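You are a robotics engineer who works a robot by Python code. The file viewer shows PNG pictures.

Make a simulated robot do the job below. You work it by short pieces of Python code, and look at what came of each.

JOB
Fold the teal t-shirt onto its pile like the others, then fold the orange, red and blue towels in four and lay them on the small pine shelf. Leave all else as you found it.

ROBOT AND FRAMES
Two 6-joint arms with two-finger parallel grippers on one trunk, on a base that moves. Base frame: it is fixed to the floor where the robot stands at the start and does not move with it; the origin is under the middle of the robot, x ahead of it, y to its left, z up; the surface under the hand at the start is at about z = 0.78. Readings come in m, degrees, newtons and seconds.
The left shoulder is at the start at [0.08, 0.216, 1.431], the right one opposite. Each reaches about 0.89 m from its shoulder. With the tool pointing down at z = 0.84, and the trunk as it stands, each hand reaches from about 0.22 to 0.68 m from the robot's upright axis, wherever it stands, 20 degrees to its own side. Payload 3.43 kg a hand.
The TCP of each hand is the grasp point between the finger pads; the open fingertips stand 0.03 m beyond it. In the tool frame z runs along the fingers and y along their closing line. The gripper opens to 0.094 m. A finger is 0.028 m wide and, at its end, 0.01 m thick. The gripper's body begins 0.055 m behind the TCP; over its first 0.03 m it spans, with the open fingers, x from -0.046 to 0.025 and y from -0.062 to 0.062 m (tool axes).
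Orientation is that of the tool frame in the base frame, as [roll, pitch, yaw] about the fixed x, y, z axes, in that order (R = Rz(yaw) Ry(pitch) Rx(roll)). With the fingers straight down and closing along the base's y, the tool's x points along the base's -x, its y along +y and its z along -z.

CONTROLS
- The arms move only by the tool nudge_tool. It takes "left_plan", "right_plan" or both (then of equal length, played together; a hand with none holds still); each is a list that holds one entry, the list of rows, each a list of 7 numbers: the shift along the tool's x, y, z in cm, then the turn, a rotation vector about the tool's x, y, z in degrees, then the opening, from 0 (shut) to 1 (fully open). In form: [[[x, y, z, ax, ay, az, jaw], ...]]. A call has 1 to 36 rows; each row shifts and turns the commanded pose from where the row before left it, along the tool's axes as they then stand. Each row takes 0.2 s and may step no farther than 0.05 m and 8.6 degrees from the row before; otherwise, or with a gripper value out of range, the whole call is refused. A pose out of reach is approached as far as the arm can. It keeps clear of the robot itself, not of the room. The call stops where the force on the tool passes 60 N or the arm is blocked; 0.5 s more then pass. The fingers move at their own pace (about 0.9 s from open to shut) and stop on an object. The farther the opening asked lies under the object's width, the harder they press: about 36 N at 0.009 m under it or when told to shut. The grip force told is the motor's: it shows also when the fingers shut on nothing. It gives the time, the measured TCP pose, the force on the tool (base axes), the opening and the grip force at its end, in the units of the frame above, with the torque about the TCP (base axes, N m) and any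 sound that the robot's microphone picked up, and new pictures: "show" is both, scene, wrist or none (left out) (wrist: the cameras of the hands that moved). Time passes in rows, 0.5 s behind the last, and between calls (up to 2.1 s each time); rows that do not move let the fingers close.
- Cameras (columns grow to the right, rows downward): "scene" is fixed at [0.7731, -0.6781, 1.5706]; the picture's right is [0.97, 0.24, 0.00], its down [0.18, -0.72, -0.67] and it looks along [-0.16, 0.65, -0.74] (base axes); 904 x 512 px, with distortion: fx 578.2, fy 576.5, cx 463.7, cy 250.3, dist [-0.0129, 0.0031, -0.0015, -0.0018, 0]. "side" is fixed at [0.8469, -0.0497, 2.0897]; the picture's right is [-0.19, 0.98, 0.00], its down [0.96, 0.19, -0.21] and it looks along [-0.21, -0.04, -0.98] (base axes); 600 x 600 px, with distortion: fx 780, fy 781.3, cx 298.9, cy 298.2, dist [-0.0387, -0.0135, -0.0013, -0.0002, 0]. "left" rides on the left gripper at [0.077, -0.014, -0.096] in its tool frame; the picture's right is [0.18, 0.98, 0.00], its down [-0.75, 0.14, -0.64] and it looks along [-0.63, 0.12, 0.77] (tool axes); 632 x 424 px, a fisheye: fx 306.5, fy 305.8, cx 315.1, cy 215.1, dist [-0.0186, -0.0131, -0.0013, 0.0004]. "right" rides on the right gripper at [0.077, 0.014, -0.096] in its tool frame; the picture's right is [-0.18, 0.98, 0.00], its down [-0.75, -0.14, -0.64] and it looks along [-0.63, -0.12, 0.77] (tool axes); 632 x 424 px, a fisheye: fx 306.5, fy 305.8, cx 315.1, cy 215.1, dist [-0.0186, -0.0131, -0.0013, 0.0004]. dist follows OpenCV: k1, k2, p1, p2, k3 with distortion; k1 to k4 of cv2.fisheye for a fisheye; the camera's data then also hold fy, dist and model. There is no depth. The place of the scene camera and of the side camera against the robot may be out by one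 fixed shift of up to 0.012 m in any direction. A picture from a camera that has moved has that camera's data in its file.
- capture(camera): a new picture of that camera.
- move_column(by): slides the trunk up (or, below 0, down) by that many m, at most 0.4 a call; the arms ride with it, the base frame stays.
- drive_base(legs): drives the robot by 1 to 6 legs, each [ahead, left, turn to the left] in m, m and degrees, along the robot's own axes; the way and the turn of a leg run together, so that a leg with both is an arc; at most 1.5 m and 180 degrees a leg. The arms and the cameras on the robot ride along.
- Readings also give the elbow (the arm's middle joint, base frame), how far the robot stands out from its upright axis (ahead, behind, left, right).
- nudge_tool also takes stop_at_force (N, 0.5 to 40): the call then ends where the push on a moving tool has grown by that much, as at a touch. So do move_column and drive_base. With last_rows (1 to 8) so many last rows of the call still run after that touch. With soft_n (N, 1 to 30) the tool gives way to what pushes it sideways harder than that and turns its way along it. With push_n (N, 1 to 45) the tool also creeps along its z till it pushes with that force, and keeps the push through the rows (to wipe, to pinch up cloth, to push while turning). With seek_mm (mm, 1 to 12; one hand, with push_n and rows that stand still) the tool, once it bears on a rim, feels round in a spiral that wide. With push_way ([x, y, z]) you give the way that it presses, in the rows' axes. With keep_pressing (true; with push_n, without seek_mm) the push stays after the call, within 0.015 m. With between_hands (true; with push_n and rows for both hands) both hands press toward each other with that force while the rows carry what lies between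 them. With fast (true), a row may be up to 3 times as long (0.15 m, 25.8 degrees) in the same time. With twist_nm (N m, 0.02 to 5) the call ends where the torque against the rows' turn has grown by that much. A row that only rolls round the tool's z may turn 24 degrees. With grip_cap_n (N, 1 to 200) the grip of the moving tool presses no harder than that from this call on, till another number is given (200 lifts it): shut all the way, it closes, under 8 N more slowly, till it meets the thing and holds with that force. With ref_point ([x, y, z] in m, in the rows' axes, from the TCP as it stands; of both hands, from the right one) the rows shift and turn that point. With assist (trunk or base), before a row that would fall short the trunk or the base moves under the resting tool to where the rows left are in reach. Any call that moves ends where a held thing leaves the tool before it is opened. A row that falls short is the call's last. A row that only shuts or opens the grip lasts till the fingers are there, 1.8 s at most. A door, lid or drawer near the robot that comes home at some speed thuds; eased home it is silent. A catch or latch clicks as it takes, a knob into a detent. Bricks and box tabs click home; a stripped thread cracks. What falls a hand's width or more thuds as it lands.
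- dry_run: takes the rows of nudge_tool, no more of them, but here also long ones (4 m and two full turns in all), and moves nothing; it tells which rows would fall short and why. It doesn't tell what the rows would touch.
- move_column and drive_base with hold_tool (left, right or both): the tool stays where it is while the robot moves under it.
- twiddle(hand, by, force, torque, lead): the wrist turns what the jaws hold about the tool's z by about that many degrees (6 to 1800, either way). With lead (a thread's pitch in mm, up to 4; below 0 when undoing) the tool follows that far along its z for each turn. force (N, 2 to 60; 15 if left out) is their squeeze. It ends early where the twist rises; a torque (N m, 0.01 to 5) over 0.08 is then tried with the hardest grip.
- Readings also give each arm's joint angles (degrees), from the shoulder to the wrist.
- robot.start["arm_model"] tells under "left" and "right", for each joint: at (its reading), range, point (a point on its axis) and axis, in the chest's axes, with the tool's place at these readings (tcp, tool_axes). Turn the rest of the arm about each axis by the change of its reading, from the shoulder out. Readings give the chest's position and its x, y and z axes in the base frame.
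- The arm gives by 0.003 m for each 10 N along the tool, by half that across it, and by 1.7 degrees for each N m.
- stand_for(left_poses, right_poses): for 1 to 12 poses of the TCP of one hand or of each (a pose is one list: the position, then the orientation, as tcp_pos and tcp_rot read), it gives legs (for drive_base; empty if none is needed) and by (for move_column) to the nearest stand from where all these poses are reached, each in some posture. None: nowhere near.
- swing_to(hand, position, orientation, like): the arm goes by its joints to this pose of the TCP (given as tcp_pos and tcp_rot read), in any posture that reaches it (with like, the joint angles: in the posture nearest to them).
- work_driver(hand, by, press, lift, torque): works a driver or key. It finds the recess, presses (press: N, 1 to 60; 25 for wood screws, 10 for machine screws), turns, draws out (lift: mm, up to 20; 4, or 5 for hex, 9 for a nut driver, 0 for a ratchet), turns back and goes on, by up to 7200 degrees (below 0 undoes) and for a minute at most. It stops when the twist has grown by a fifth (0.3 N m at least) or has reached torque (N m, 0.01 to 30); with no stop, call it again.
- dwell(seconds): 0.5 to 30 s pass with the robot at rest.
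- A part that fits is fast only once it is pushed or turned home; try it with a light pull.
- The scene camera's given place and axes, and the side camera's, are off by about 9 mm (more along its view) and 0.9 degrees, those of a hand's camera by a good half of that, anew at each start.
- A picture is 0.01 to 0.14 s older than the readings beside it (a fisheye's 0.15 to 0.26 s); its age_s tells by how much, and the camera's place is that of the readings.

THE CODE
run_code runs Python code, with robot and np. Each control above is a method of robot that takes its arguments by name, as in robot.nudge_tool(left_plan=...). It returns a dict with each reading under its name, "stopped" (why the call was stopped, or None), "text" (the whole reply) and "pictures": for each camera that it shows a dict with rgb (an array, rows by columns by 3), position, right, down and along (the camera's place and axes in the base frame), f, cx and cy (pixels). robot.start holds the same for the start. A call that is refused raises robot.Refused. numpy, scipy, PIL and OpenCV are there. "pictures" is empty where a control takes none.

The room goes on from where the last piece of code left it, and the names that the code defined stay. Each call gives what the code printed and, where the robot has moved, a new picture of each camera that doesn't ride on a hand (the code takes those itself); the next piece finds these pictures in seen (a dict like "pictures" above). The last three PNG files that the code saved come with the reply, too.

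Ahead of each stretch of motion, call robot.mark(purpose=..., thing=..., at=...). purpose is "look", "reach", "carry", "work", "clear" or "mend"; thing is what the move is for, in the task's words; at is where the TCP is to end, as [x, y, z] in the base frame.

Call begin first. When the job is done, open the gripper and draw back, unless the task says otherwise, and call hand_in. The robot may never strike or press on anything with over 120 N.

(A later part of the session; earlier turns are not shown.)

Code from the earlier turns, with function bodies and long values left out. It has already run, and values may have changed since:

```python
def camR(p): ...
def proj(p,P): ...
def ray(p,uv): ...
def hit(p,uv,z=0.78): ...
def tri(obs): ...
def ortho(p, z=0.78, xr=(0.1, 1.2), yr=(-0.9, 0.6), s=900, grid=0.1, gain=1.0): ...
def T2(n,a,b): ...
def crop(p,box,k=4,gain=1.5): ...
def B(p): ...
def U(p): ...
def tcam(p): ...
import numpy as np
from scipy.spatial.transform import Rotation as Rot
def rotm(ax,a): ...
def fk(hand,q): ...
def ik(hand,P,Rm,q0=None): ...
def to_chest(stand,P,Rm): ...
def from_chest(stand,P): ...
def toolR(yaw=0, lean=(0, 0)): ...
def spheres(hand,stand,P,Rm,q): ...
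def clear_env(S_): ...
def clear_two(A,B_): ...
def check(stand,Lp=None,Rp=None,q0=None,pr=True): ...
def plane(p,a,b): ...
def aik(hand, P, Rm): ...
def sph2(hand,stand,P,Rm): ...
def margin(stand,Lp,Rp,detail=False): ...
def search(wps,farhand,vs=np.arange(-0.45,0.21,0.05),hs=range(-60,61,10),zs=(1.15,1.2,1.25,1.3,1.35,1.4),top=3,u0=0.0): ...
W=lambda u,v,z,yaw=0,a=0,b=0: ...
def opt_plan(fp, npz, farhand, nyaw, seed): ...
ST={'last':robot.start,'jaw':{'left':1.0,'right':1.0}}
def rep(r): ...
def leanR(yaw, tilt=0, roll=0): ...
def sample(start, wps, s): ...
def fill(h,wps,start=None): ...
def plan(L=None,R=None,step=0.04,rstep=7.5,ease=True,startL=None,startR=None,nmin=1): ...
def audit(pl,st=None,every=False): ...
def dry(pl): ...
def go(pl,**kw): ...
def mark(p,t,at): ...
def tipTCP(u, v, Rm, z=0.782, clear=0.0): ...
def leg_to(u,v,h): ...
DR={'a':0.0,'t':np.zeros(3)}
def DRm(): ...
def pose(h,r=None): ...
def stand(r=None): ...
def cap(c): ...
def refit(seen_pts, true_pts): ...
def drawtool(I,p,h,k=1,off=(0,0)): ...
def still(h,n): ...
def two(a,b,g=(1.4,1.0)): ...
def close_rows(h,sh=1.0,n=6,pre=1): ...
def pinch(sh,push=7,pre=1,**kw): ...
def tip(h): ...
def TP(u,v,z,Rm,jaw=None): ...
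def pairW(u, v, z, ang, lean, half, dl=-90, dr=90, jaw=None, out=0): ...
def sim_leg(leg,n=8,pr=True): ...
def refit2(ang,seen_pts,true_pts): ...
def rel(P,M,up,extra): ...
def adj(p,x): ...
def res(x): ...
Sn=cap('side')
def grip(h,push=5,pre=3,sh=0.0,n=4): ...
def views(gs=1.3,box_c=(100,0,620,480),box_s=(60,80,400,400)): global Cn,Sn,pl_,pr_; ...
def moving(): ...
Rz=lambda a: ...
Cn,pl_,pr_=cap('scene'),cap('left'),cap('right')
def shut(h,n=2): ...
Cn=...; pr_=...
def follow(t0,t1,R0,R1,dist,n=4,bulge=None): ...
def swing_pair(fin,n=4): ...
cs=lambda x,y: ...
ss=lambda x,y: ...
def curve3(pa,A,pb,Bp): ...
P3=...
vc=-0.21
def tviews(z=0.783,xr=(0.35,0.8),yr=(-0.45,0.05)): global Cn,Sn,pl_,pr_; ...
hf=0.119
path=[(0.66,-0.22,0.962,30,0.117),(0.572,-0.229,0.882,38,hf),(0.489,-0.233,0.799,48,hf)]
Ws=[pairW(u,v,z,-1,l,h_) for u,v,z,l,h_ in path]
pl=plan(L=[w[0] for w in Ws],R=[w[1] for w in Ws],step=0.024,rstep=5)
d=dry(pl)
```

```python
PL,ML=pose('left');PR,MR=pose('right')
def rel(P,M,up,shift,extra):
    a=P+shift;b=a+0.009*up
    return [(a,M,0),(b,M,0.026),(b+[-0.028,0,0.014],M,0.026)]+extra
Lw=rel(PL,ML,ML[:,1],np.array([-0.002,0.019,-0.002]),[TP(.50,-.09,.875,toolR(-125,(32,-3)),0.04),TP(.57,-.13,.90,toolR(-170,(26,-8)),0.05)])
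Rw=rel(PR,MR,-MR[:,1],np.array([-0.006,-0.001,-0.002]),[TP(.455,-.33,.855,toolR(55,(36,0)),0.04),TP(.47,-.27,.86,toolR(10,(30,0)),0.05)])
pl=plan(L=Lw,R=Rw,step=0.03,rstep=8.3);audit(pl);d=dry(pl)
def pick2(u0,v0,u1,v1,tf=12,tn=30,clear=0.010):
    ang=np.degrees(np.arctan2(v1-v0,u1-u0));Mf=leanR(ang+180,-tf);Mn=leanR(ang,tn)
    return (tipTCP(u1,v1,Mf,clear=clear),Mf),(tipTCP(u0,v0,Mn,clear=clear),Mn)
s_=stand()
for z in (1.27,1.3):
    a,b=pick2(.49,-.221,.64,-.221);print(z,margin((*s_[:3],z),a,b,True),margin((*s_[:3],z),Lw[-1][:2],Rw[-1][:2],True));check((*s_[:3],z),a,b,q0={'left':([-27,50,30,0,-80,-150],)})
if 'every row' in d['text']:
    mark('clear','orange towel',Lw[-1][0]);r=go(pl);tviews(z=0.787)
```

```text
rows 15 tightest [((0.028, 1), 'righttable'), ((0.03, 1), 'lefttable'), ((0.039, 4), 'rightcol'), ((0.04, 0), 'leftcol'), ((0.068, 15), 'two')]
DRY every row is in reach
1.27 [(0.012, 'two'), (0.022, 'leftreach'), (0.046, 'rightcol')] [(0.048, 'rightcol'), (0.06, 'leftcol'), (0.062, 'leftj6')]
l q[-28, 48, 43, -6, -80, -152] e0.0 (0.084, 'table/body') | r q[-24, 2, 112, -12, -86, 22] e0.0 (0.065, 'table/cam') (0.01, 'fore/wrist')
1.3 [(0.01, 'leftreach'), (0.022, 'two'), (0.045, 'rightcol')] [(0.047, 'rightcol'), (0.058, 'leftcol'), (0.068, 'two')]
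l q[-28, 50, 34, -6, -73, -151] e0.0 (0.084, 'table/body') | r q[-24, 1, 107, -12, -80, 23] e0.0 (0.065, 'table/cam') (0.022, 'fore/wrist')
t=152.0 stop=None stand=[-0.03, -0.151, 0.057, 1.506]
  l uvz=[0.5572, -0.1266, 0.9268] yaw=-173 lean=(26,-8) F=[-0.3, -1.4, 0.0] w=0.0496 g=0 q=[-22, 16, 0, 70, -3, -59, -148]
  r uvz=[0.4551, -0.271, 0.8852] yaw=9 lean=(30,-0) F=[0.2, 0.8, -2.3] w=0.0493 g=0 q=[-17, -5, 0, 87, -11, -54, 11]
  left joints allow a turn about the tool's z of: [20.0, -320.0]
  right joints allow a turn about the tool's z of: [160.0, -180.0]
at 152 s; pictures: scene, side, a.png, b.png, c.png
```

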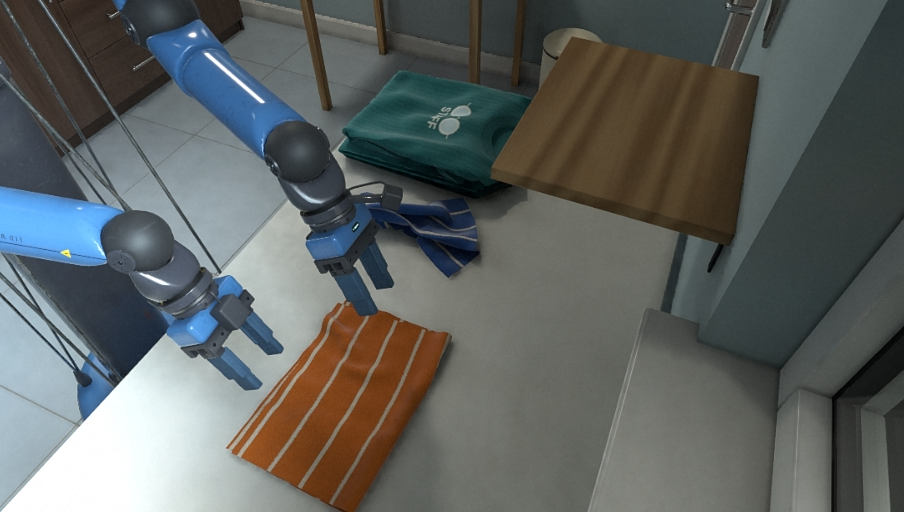

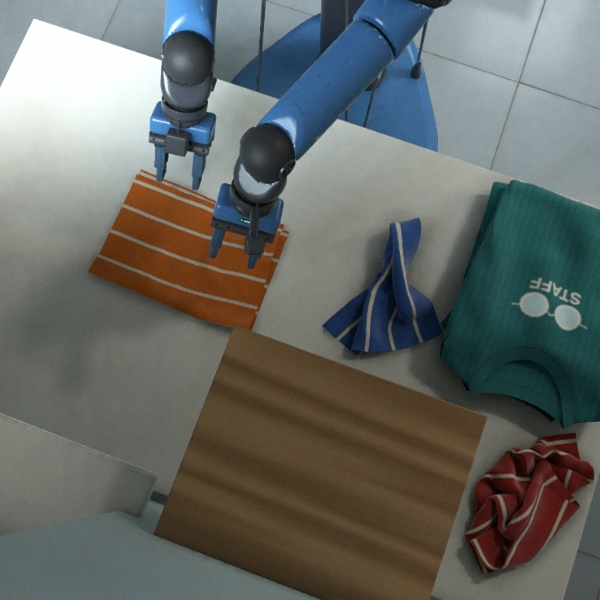

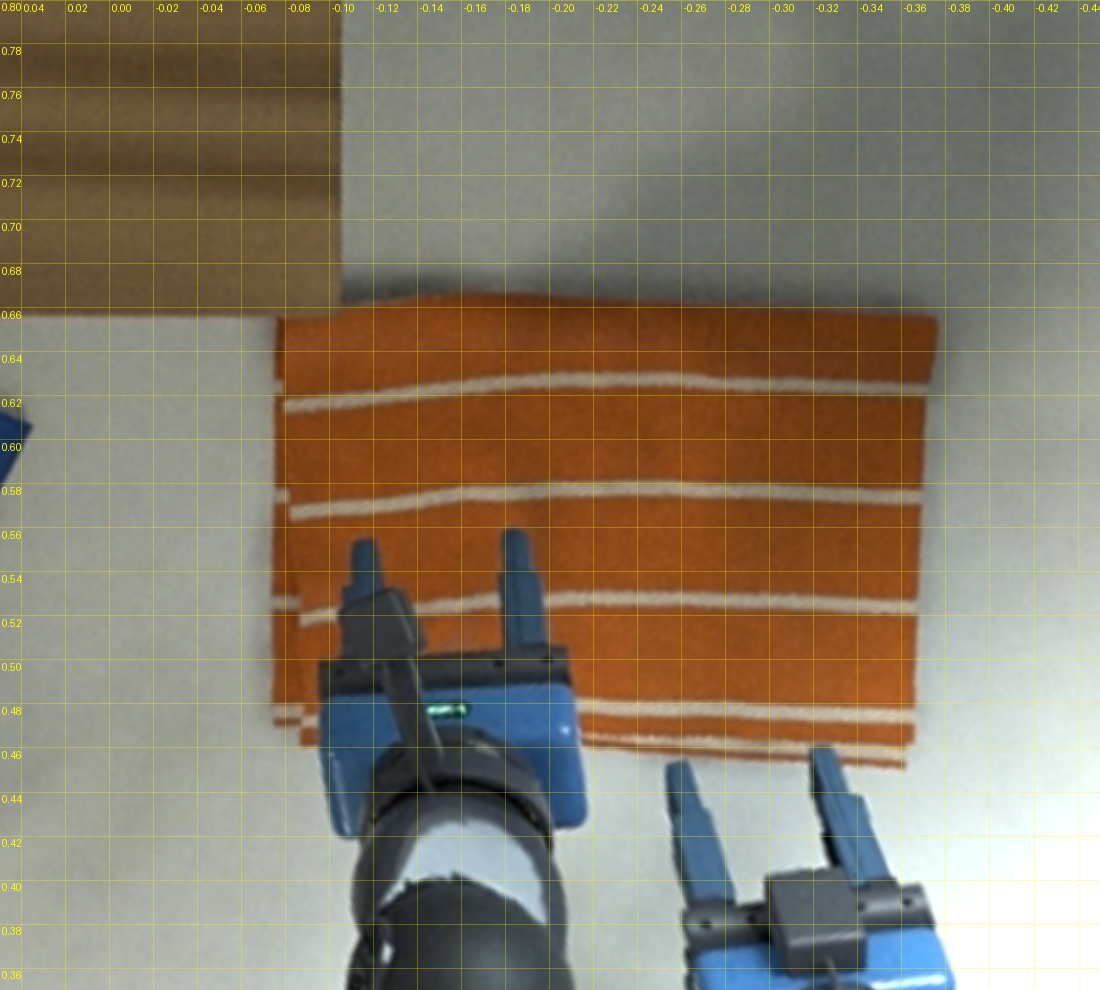

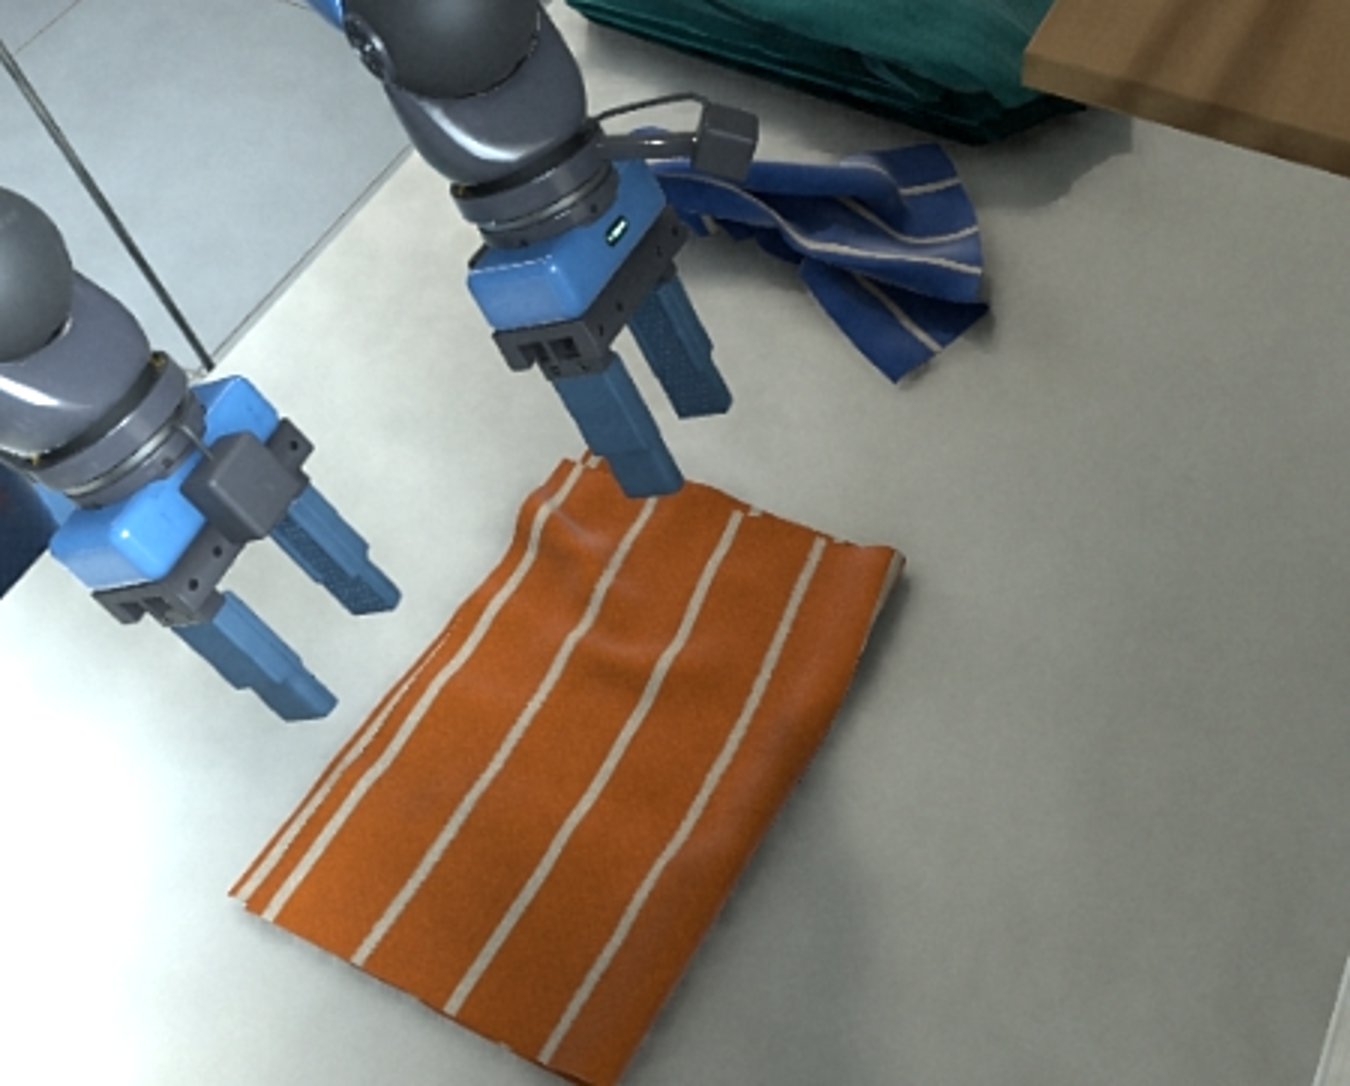

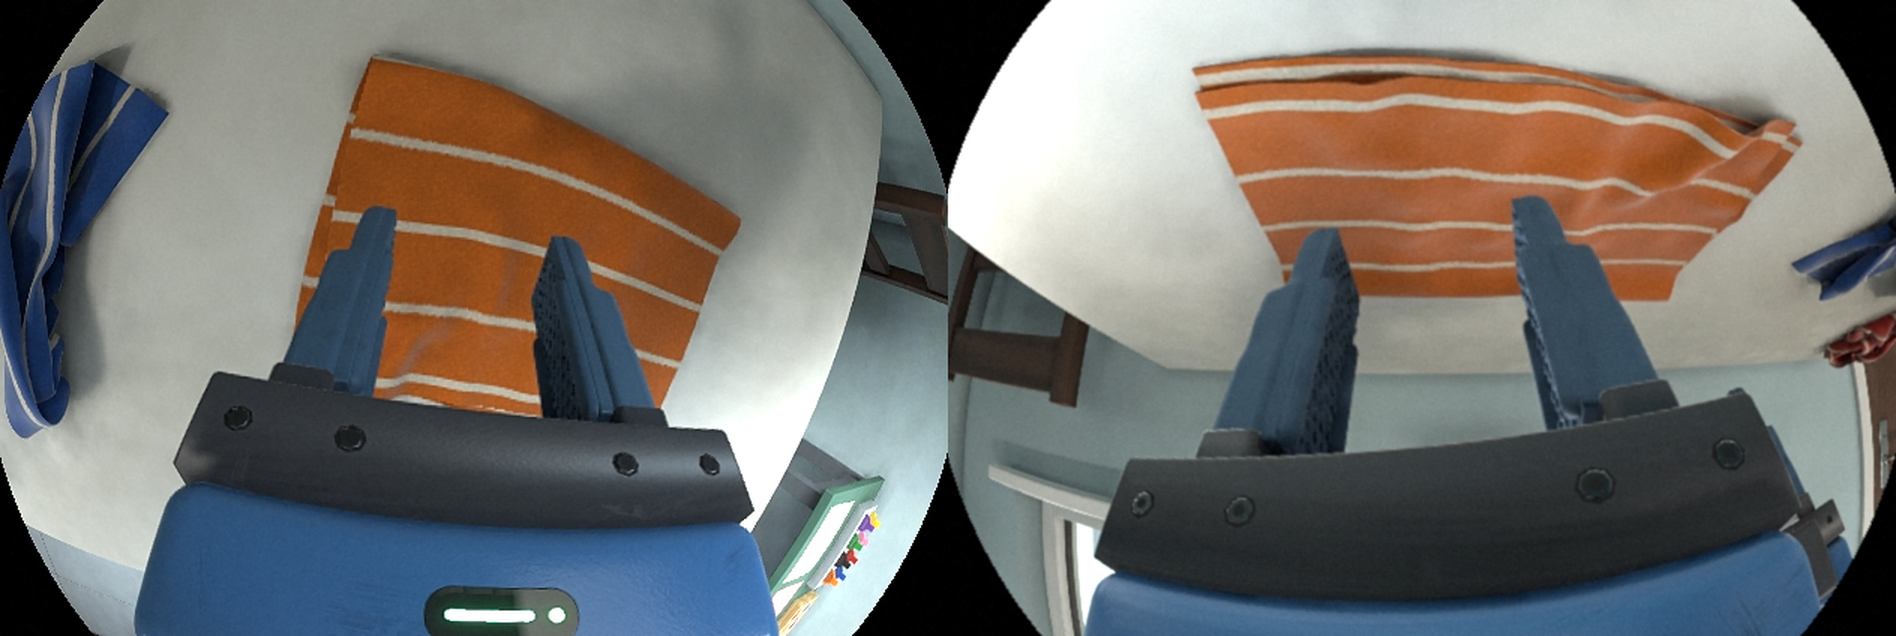

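```python
mark('reach','orange towel',(0.635,-0.222,0.815))
r=rep(robot.move_column(by=-0.205,hold_tool='both'))
a,b=pick2(.494,-.219,.643,-.222,tf=15,tn=28,clear=0.008)
pl=plan(L=[(a[0]+[-0.008,0.008,0.04],a[1],0.05),(*a,0.05)],R=[(b[0]+[-0.008,-0.006,0.03],b[1],0.05),(*b,0.05)],step=0.03);audit(pl);d=dry(pl)
def pinch2(push=7,n=5):
    r=rep(robot.nudge_tool(left_plan=still('left',4),right_plan=still('right',4),push_n=push))
    r=robot.nudge_tool(**{h+'_plan':[close_rows(h,0.0,n=n,pre=0)[:-1]] for h in('left','right')},push_n=push)
    ST['jaw']={'left':0.0,'right':0.0};return rep(r)
if 'every row' in d['text']:
    r=go(pl)
    if not r['stopped']:
        mark('work','orange towel',a[0]);r=pinch2();tviews(z=0.787)
```

```text
t=155.5 stop=None stand=[-0.03, -0.151, 0.057, 1.301]
  l uvz=[0.5573, -0.1263, 0.9272] yaw=-172 lean=(26,-8) F=[1.1, -2.1, 0.6] w=0.0496 g=0 q=[-22, 20, 0, 102, -2, -95, -149]
  r uvz=[0.4555, -0.2703, 0.8862] yaw=9 lean=(30,-0) F=[1.2, 1.4, -2.1] w=0.0493 g=0 q=[-18, -2, 0, 122, -9, -91, 5]
rows 8 tightest [((0.004, 7), 'two'), ((0.015, 8), 'leftreach'), ((0.046, 3), 'rightcol'), ((0.058, 0), 'leftcol')]
DRY every row is in reach
t=157.6 stop=None stand=[-0.03, -0.151, 0.057, 1.301]
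  l uvz=[0.6349, -0.2222, 0.822] yaw=179 lean=(15,-0) F=[-1.5, 0.2, 0.0] w=0.0496 g=0 q=[-28, 47, 0, 39, -7, -72, -152]
  r uvz=[0.4799, -0.2188, 0.8217] yaw=-1 lean=(28,-1) F=[0.8, 0.8, -1.5] w=0.0493 g=0 q=[-24, 2, 0, 105, -12, -82, 24]
  left joints allow a turn about the tool's z of: [20.0, -320.0]
  right joints allow a turn about the tool's z of: [140.0, -190.0]
t=158.8 stop=None stand=[-0.032, -0.151, 0.052, 1.301]
  l uvz=[0.6368, -0.2223, 0.8139] yaw=179 lean=(15,-0) F=[-0.6, -0.7, 3.0] w=0.0496 g=0 q=[-28, 49, 0, 34, -7, -69, -151]
  r uvz=[0.4843, -0.219, 0.815] yaw=-1 lean=(28,-1) F=[-0.4, 0.2, 3.4] w=0.0493 g=0 q=[-24, 3, 0, 104, -12, -81, 24]
  left_mean force: [0.24, -0.4, 0.68]
  right_mean force: [0.4, 0.76, 0.17]
  left joints allow a turn about the tool's z of: [20.0, -320.0]
  right joints allow a turn about the tool's z of: [140.0, -190.0]
t=162.8 stop=None stand=[-0.033, -0.151, 0.057, 1.301]
  l uvz=[0.6377, -0.2234, 0.8142] yaw=179 lean=(15,-0) F=[-0.0, -1.9, 6.4] w=0.0044 g=36 q=[-28, 50, 0, 32, -7, -68, -151]
  r uvz=[0.4858, -0.219, 0.8149] yaw=-2 lean=(29,-0) F=[2.1, 0.7, 6.8] w=0.0087 g=36 q=[-24, 3, 0, 103, -12, -80, 25]
  left_mean force: [-0.64, -1.33, 7.36]
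  right_mean force: [0.33, 0.6, 7.57]
  left joints allow a turn about the tool's z of: [20.0, -320.0]
  right joints allow a turn about the tool's z of: [140.0, -190.0]
at 163 s; pictures: scene, side, a.png, b.png, c.png
```

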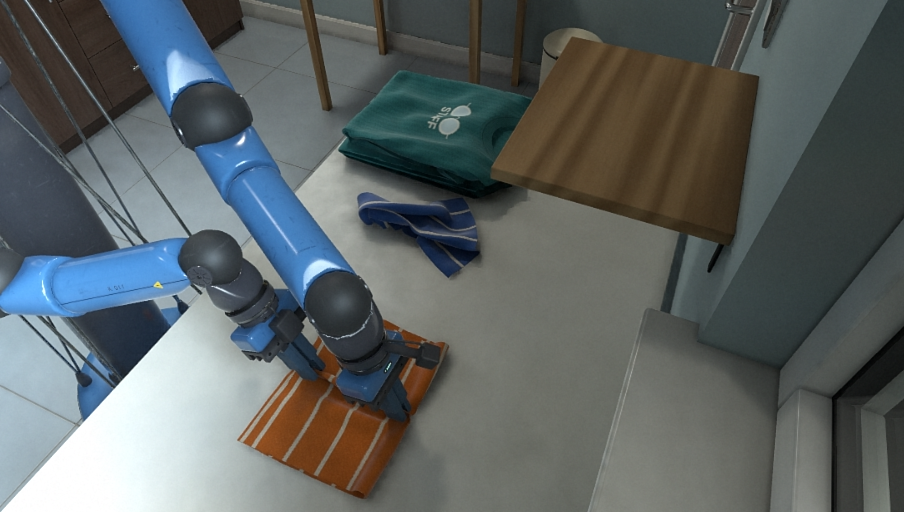

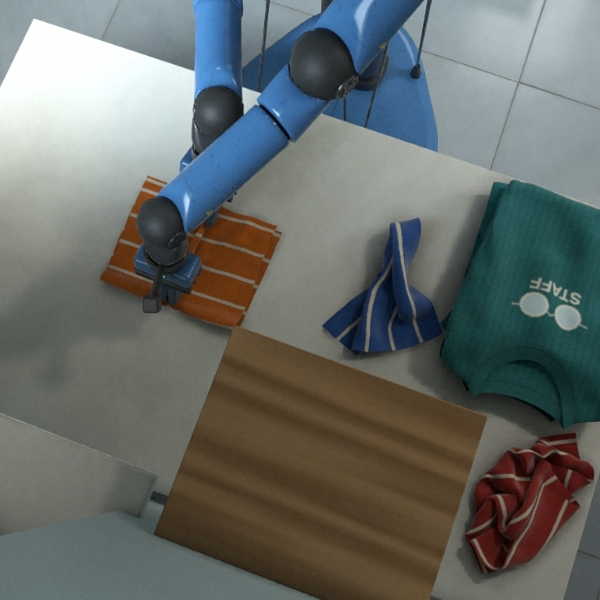

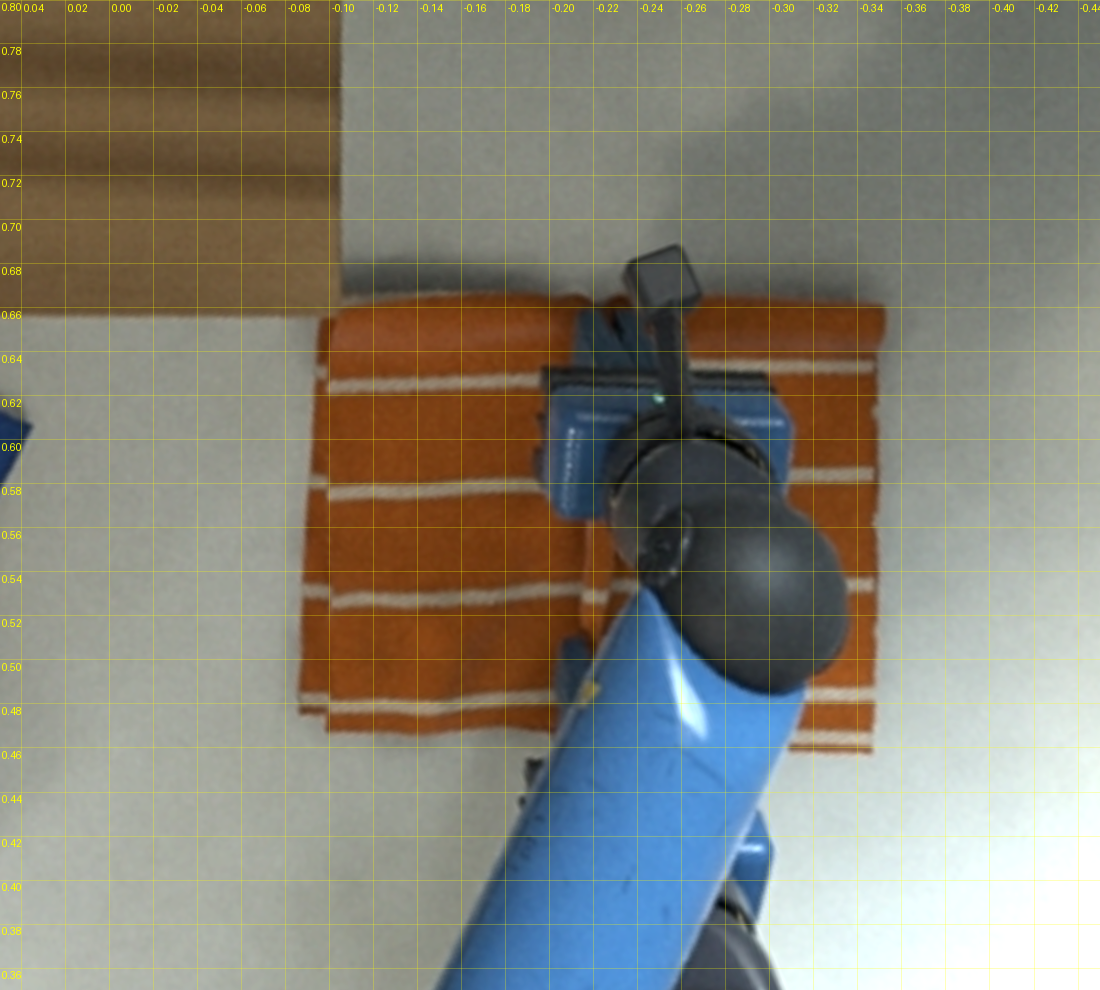

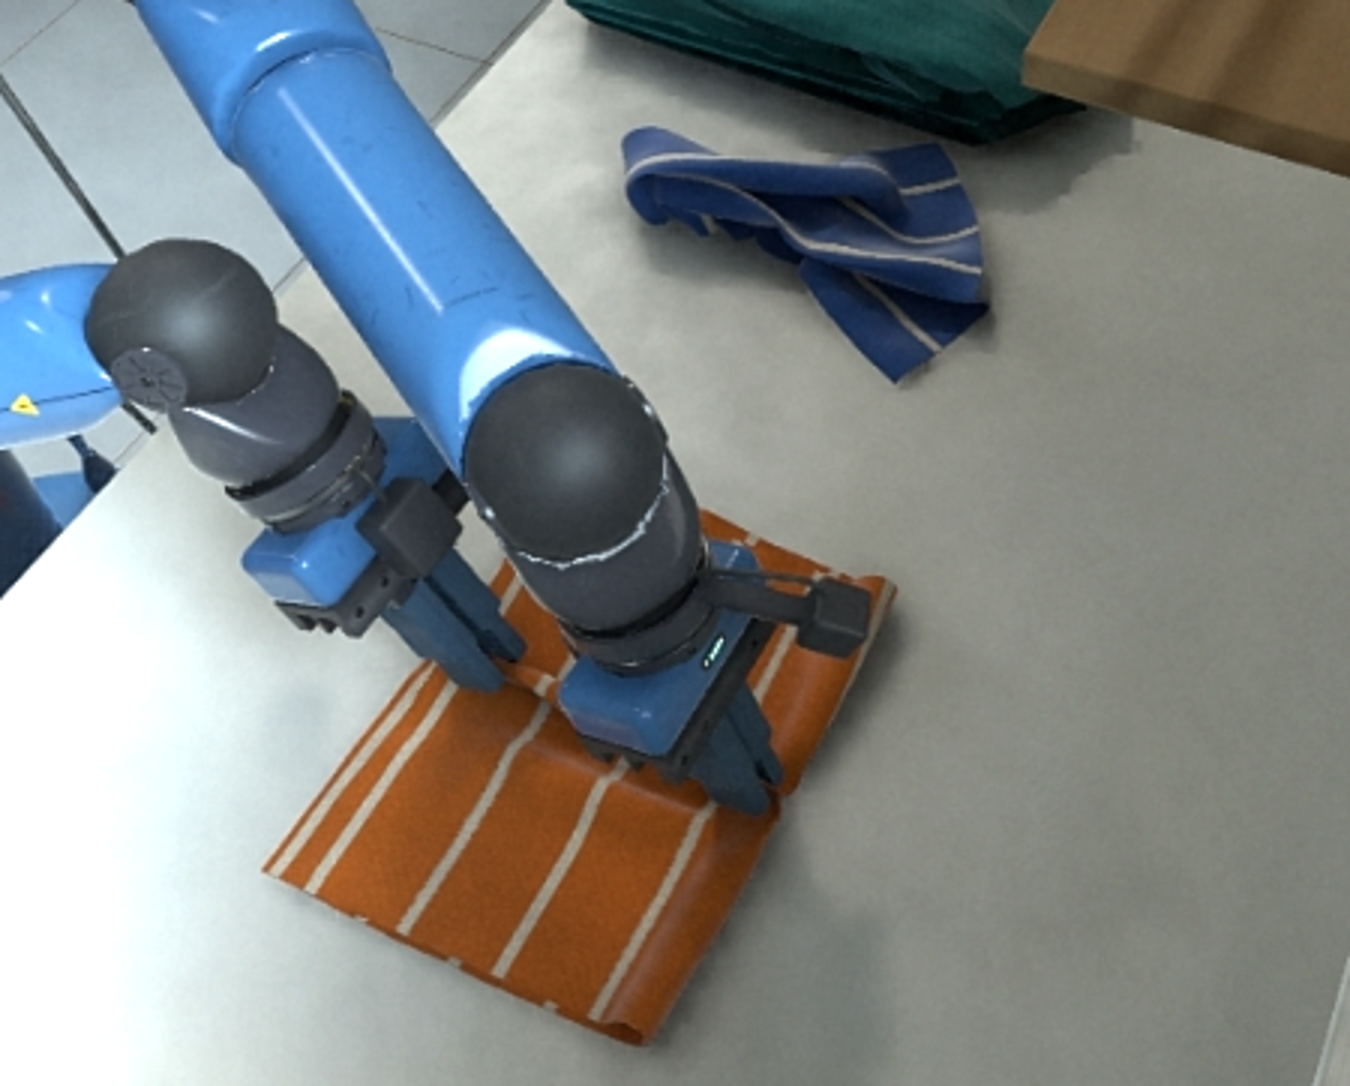

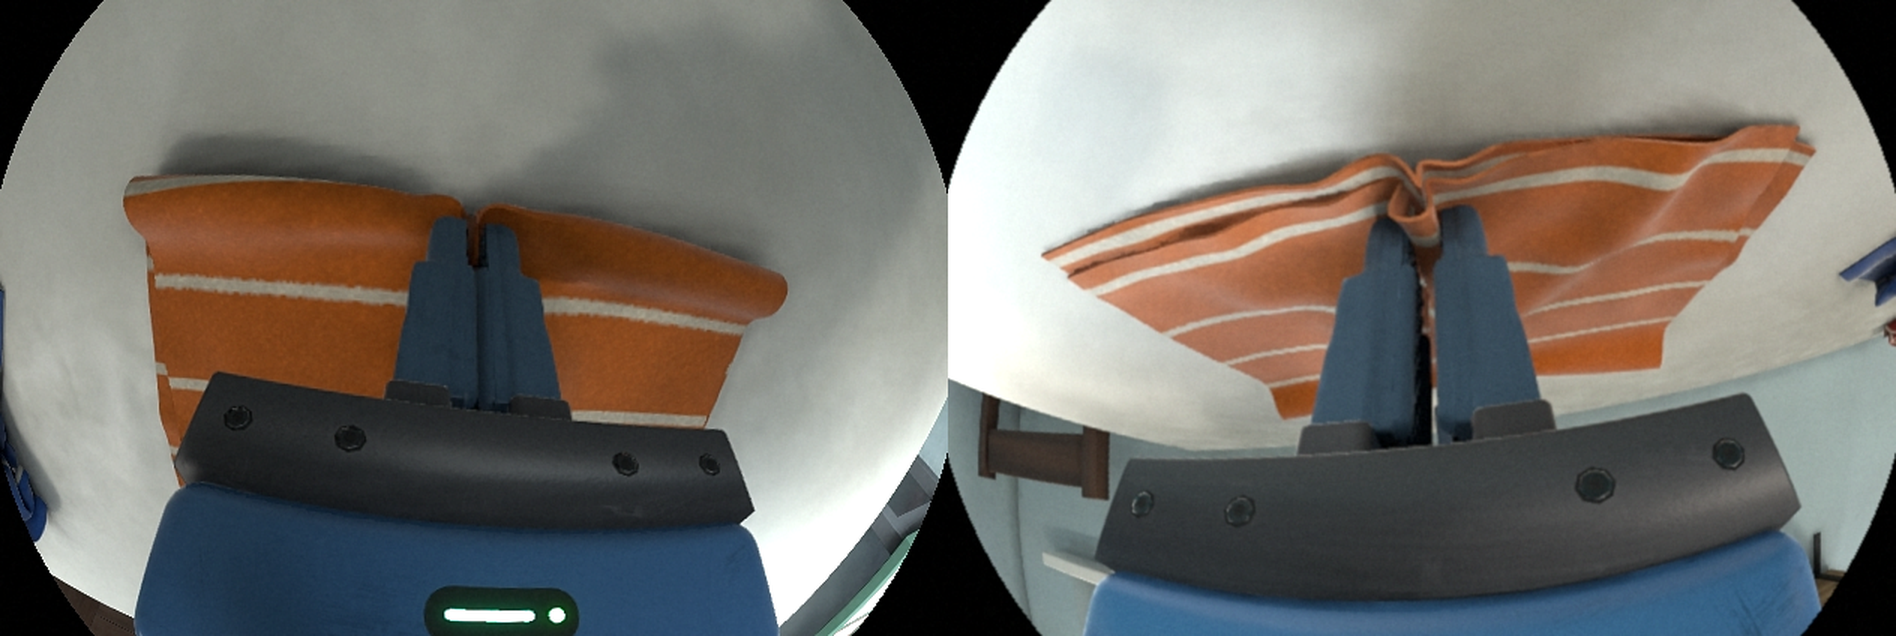

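```python
def grab_frame():
    # remembers each hand against the crease: e = R tip -> L tip
    tl,tr=tip('left'),tip('right');e=(tl-tr);e[2]=0;ang=np.degrees(np.arctan2(e[1],e[0]))-90;m=(tl+tr)/2;Z=Rz(ang)
    return dict(ang=ang,m=m,loc={h:(Z.T@(tip(h)-m),Z.T@pose(h)[1]) for h in('left','right')})
def carryW(G,u,v,z,ang,lean,jaw=None,relax=0.0):
    Z=Rz(ang)@Rot.from_euler('y',-lean,degrees=True).as_matrix();out=[]
    for h in('left','right'):
        p,M=G['loc'][h];M=Rot.from_euler('x',-relax,degrees=True).as_matrix()@M
        out.append(TP(*(np.array([u,v,z])+Rz(ang)@[0,p[1],0]),Z@M,jaw))
    return out
G=grab_frame();print(G['ang'],G['m'])
mark('work','orange towel',pose('left')[0]+[0,0,0.2])
r=rep(robot.move_column(by=0.2))
crop(cap('scene'),(150,100,600,480),3,1.2).save('a.png')
Ws=[carryW(G,.575,-.215,1.05,-68,8),carryW(G,.60,-.19,1.16,-35,25,relax=2),carryW(G,.66,-.14,1.30,0,48,relax=4)]
pl=plan(L=[w[0] for w in Ws],R=[w[1] for w in Ws],step=0.03,rstep=7);audit(pl);d=dry(pl)
```

```text
-91.72310459051006 [ 0.5729003  -0.22143626  0.78691224]
t=165.9 stop=None stand=[-0.03, -0.151, 0.057, 1.5]
  l uvz=[0.6381, -0.2223, 1.009] yaw=179 lean=(15,-0) F=[-0.8, -0.0, -0.8] w=0.0031 g=36 q=[-28, 49, 0, 32, -7, -68, -151]
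  r uvz=[0.4865, -0.2198, 1.0079] yaw=-1 lean=(28,-1) F=[1.4, 1.6, -3.6] w=0.0083 g=36 q=[-24, 3, 0, 103, -11, -80, 24]
rows 17 tightest [((0.007, 0), 'leftreach'), ((0.013, 0), 'two'), ((0.046, 0), 'rightcol'), ((0.066, 17), 'leftj6'), ((0.069, 10), 'rightj6')]
DRY every row is in reach
at 167 s; pictures: scene, side, a.png
```

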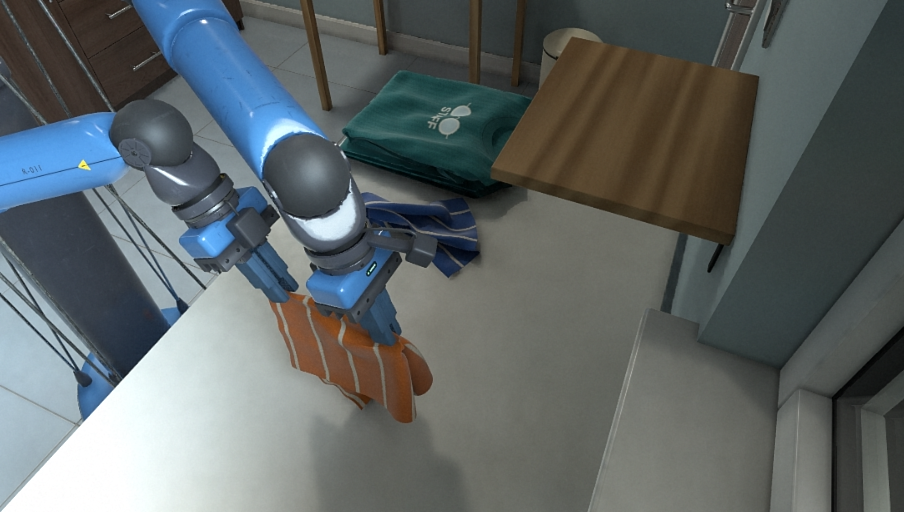

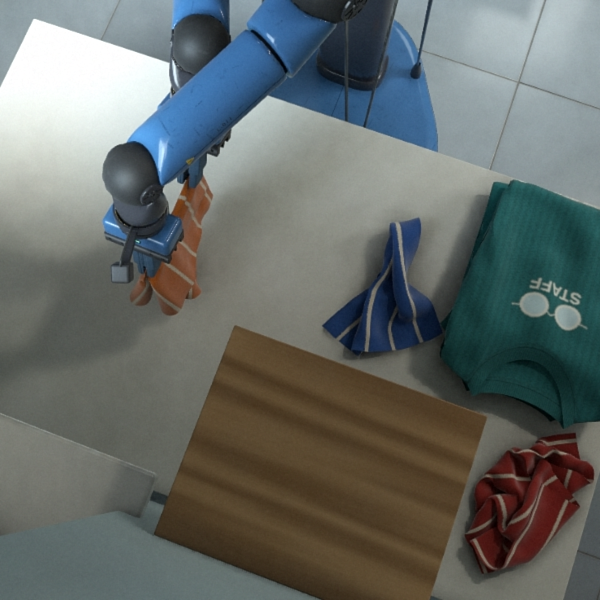

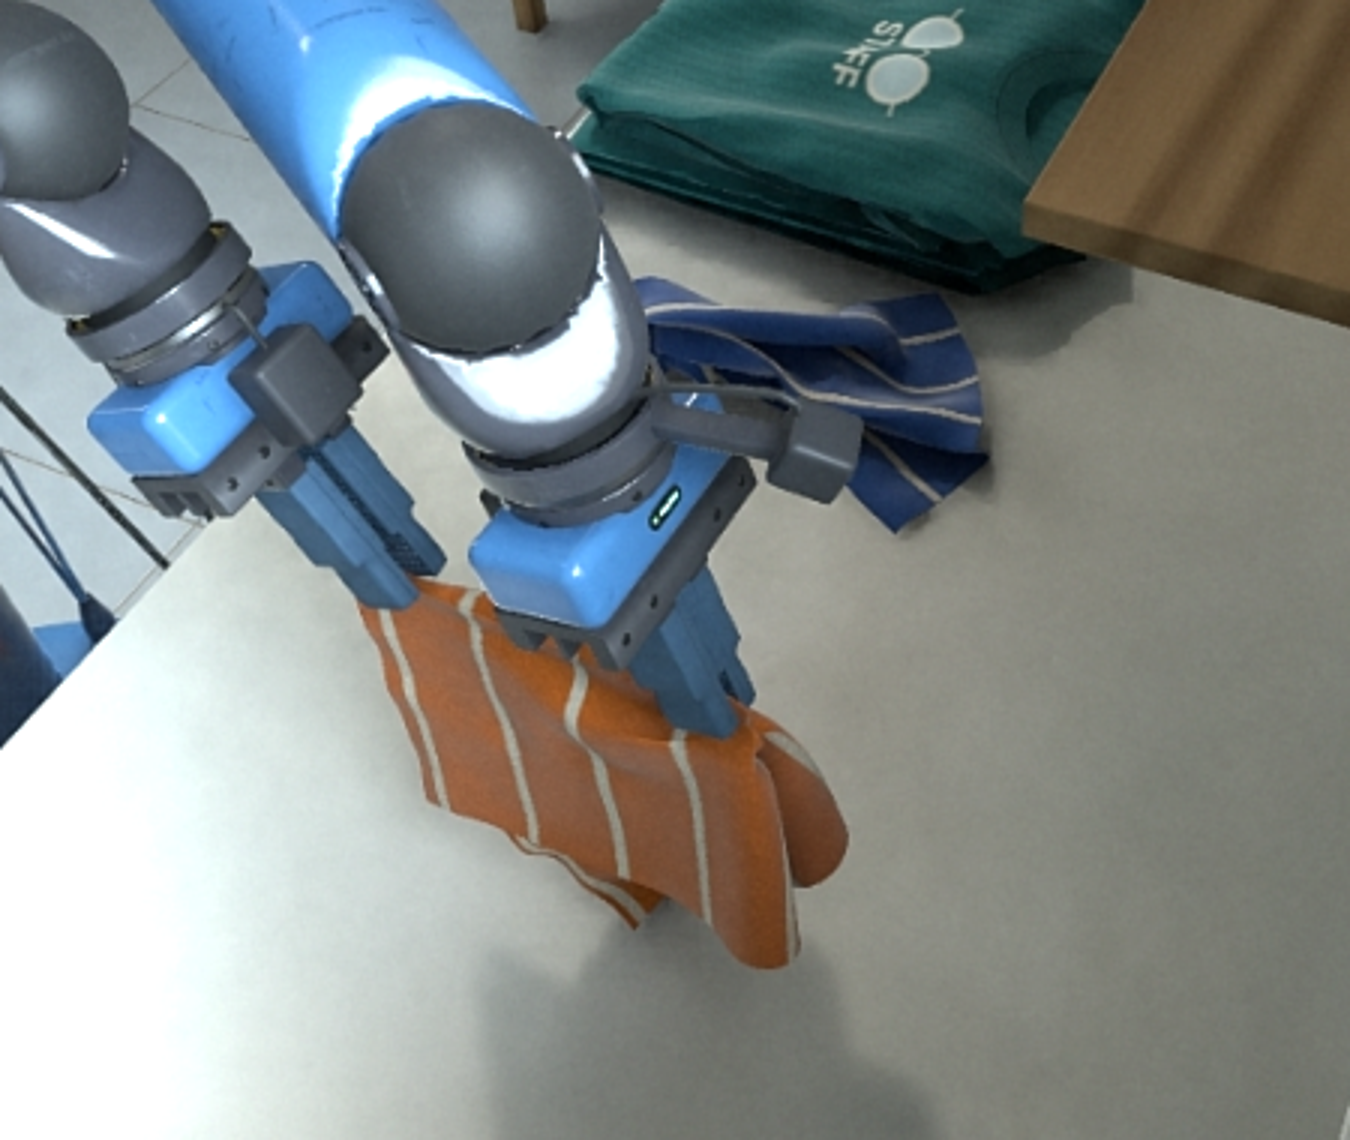

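```python
views(box_c=(220,250,480,470),box_s=(100,150,280,340))
crop(Cn,(240,260,460,460),6,1.3).save('a.png')
```

```text
at 167 s; pictures: b.png, c.png, a.png
```

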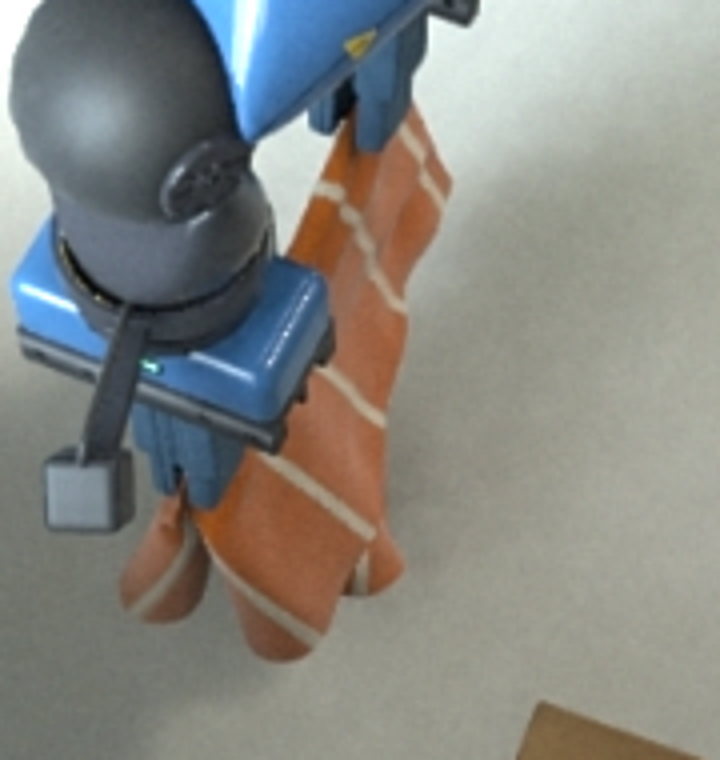

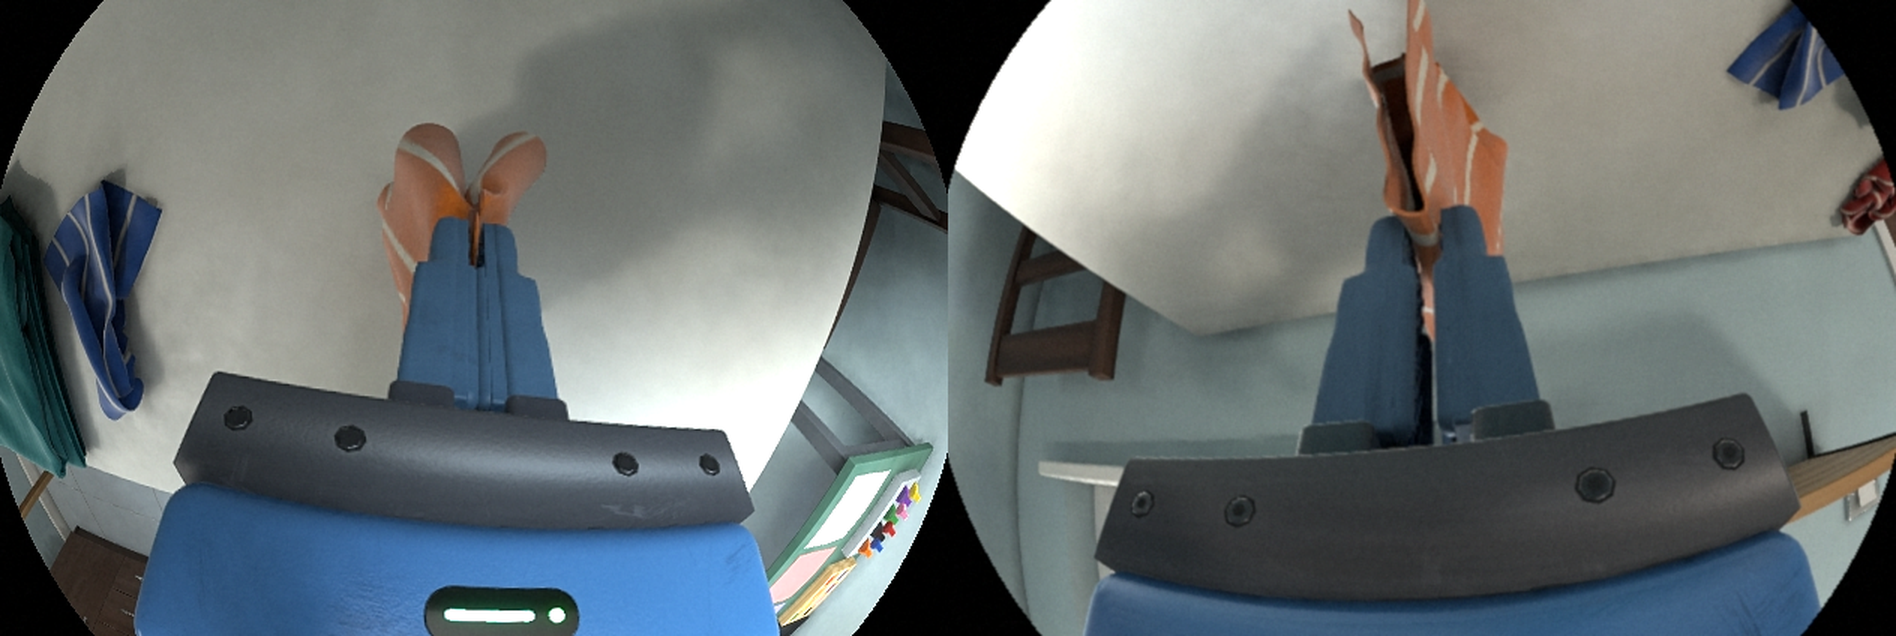

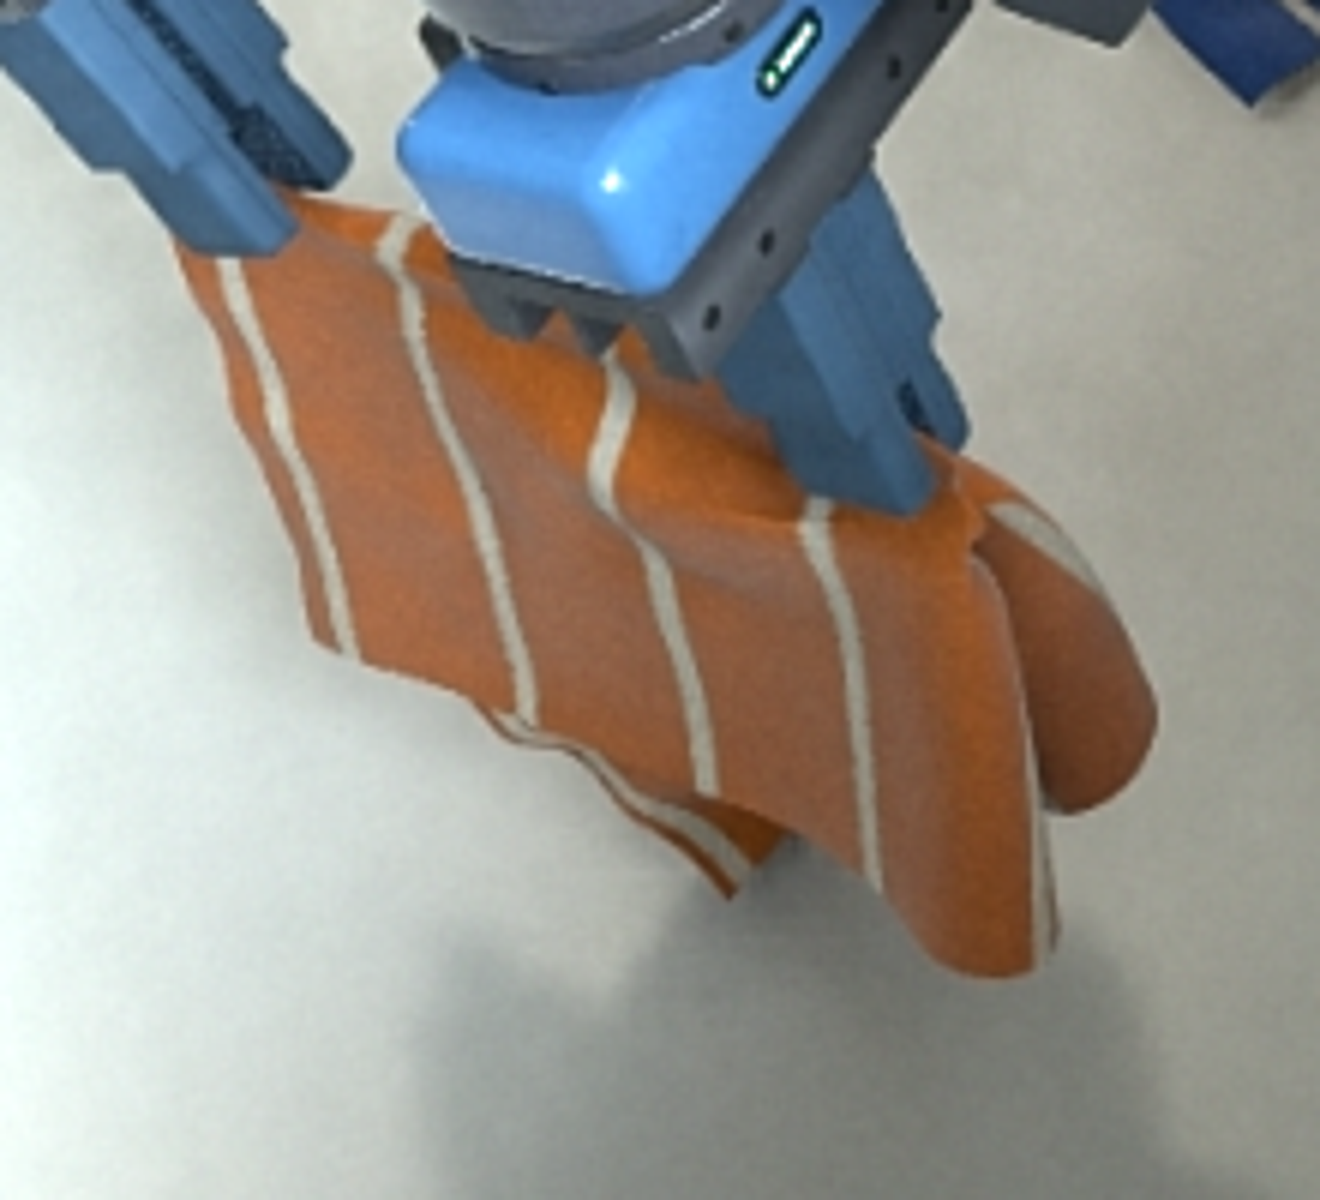

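```python
PL,ML=pose('left');PR,MR=pose('right')
Lw=[(PL,ML,0.03),(PL+[0.0,0.02,0.045],ML,0.035),TP(.62,-.08,1.07,toolR(-140,(20,-22)),0.035),TP(.55,-.02,1.08,leanR(-75,50),0.035),TP(.505,-.085,1.085,leanR(-62,74),0.035)]
Rw=[(PR,MR),(PR+[-0.004,-0.004,0.02],MR),TP(.505,-.245,1.06,toolR(-10,(30,0))),TP(.54,-.245,1.15,toolR(-38,(34,0))),TP(.56,-.235,1.20,toolR(-62,(36,4)))]
pl=plan(L=Lw,R=Rw,step=0.03,rstep=8);audit(pl);d=dry(pl)
```

```text
rows 24 tightest [((0.007, 0), 'leftreach'), ((0.013, 0), 'two'), ((0.036, 7), 'leftshelf'), ((0.044, 23), 'rightj6'), ((0.046, 0), 'rightcol')]
DRY every row is in reach
at 167 s; pictures: scene, side
```

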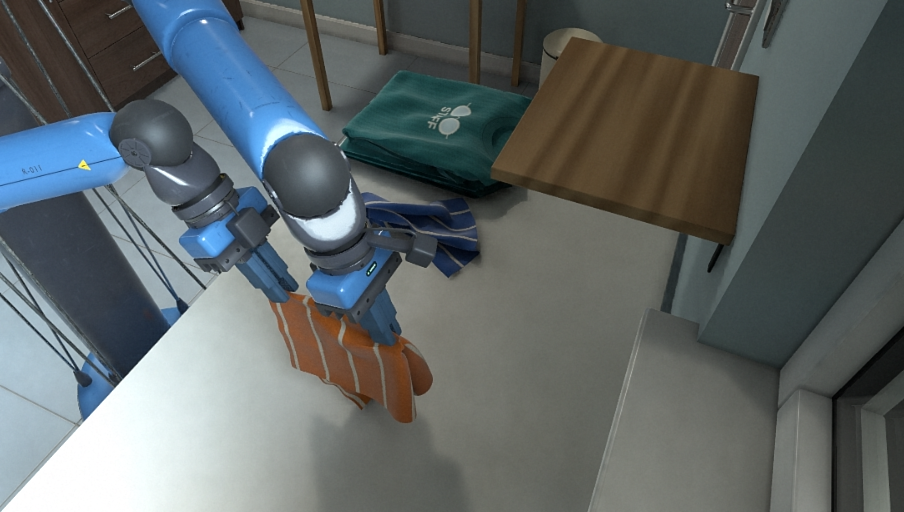

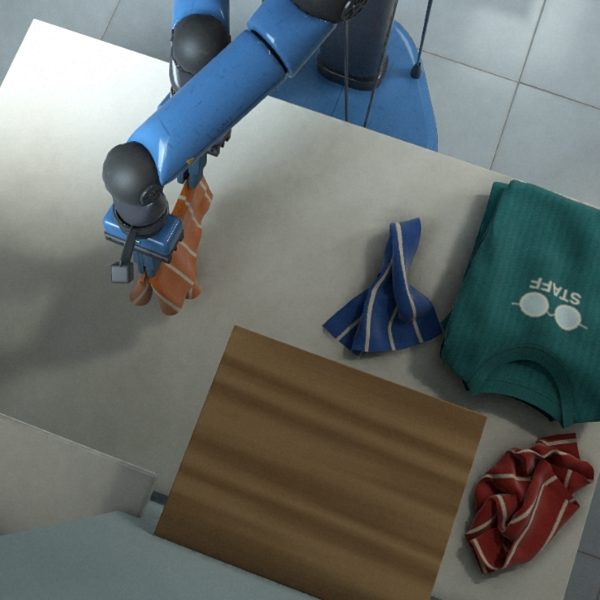

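```python
Lw[-1]=TP(.505,-.075,1.055,leanR(-62,74),0.035);Lw[-2]=TP(.55,-.015,1.06,leanR(-75,50),0.035)
Rw[-1]=TP(.56,-.235,1.165,toolR(-62,(34,4)));Rw[-2]=TP(.54,-.245,1.13,toolR(-38,(33,0)))
pl=plan(L=Lw,R=Rw,step=0.03,rstep=8);audit(pl);d=dry(pl)
if 'every row' in d['text']:
    mark('mend','orange towel',Lw[-1][0]);r=go(pl);views(box_c=(150,100,500,480),box_s=(60,80,340,340))
```

```text
rows 24 tightest [((0.007, 0), 'leftreach'), ((0.013, 0), 'two'), ((0.037, 7), 'leftshelf'), ((0.046, 0), 'rightcol'), ((0.055, 24), 'leftcol')]
DRY every row is in reach
t=172.0 stop=None stand=[-0.031, -0.151, 0.057, 1.5]
  l uvz=[0.4902, -0.0491, 1.0631] yaw=-62 lean=(59,-72) F=[-0.7, -3.8, 1.7] w=0.0341 g=0 q=[10, -1, 0, 94, 72, -73, -81]
  r uvz=[0.5437, -0.2357, 1.1918] yaw=-58 lean=(34,4) F=[0.6, 1.2, -3.0] w=0.0025 g=15 q=[-17, 18, 0, 117, -6, -101, 76]
  left joints allow a turn about the tool's z of: [90.0, -250.0]
  right joints allow a turn about the tool's z of: [90.0, -240.0]
at 172 s; pictures: scene, side, a.png, b.png, c.png
```

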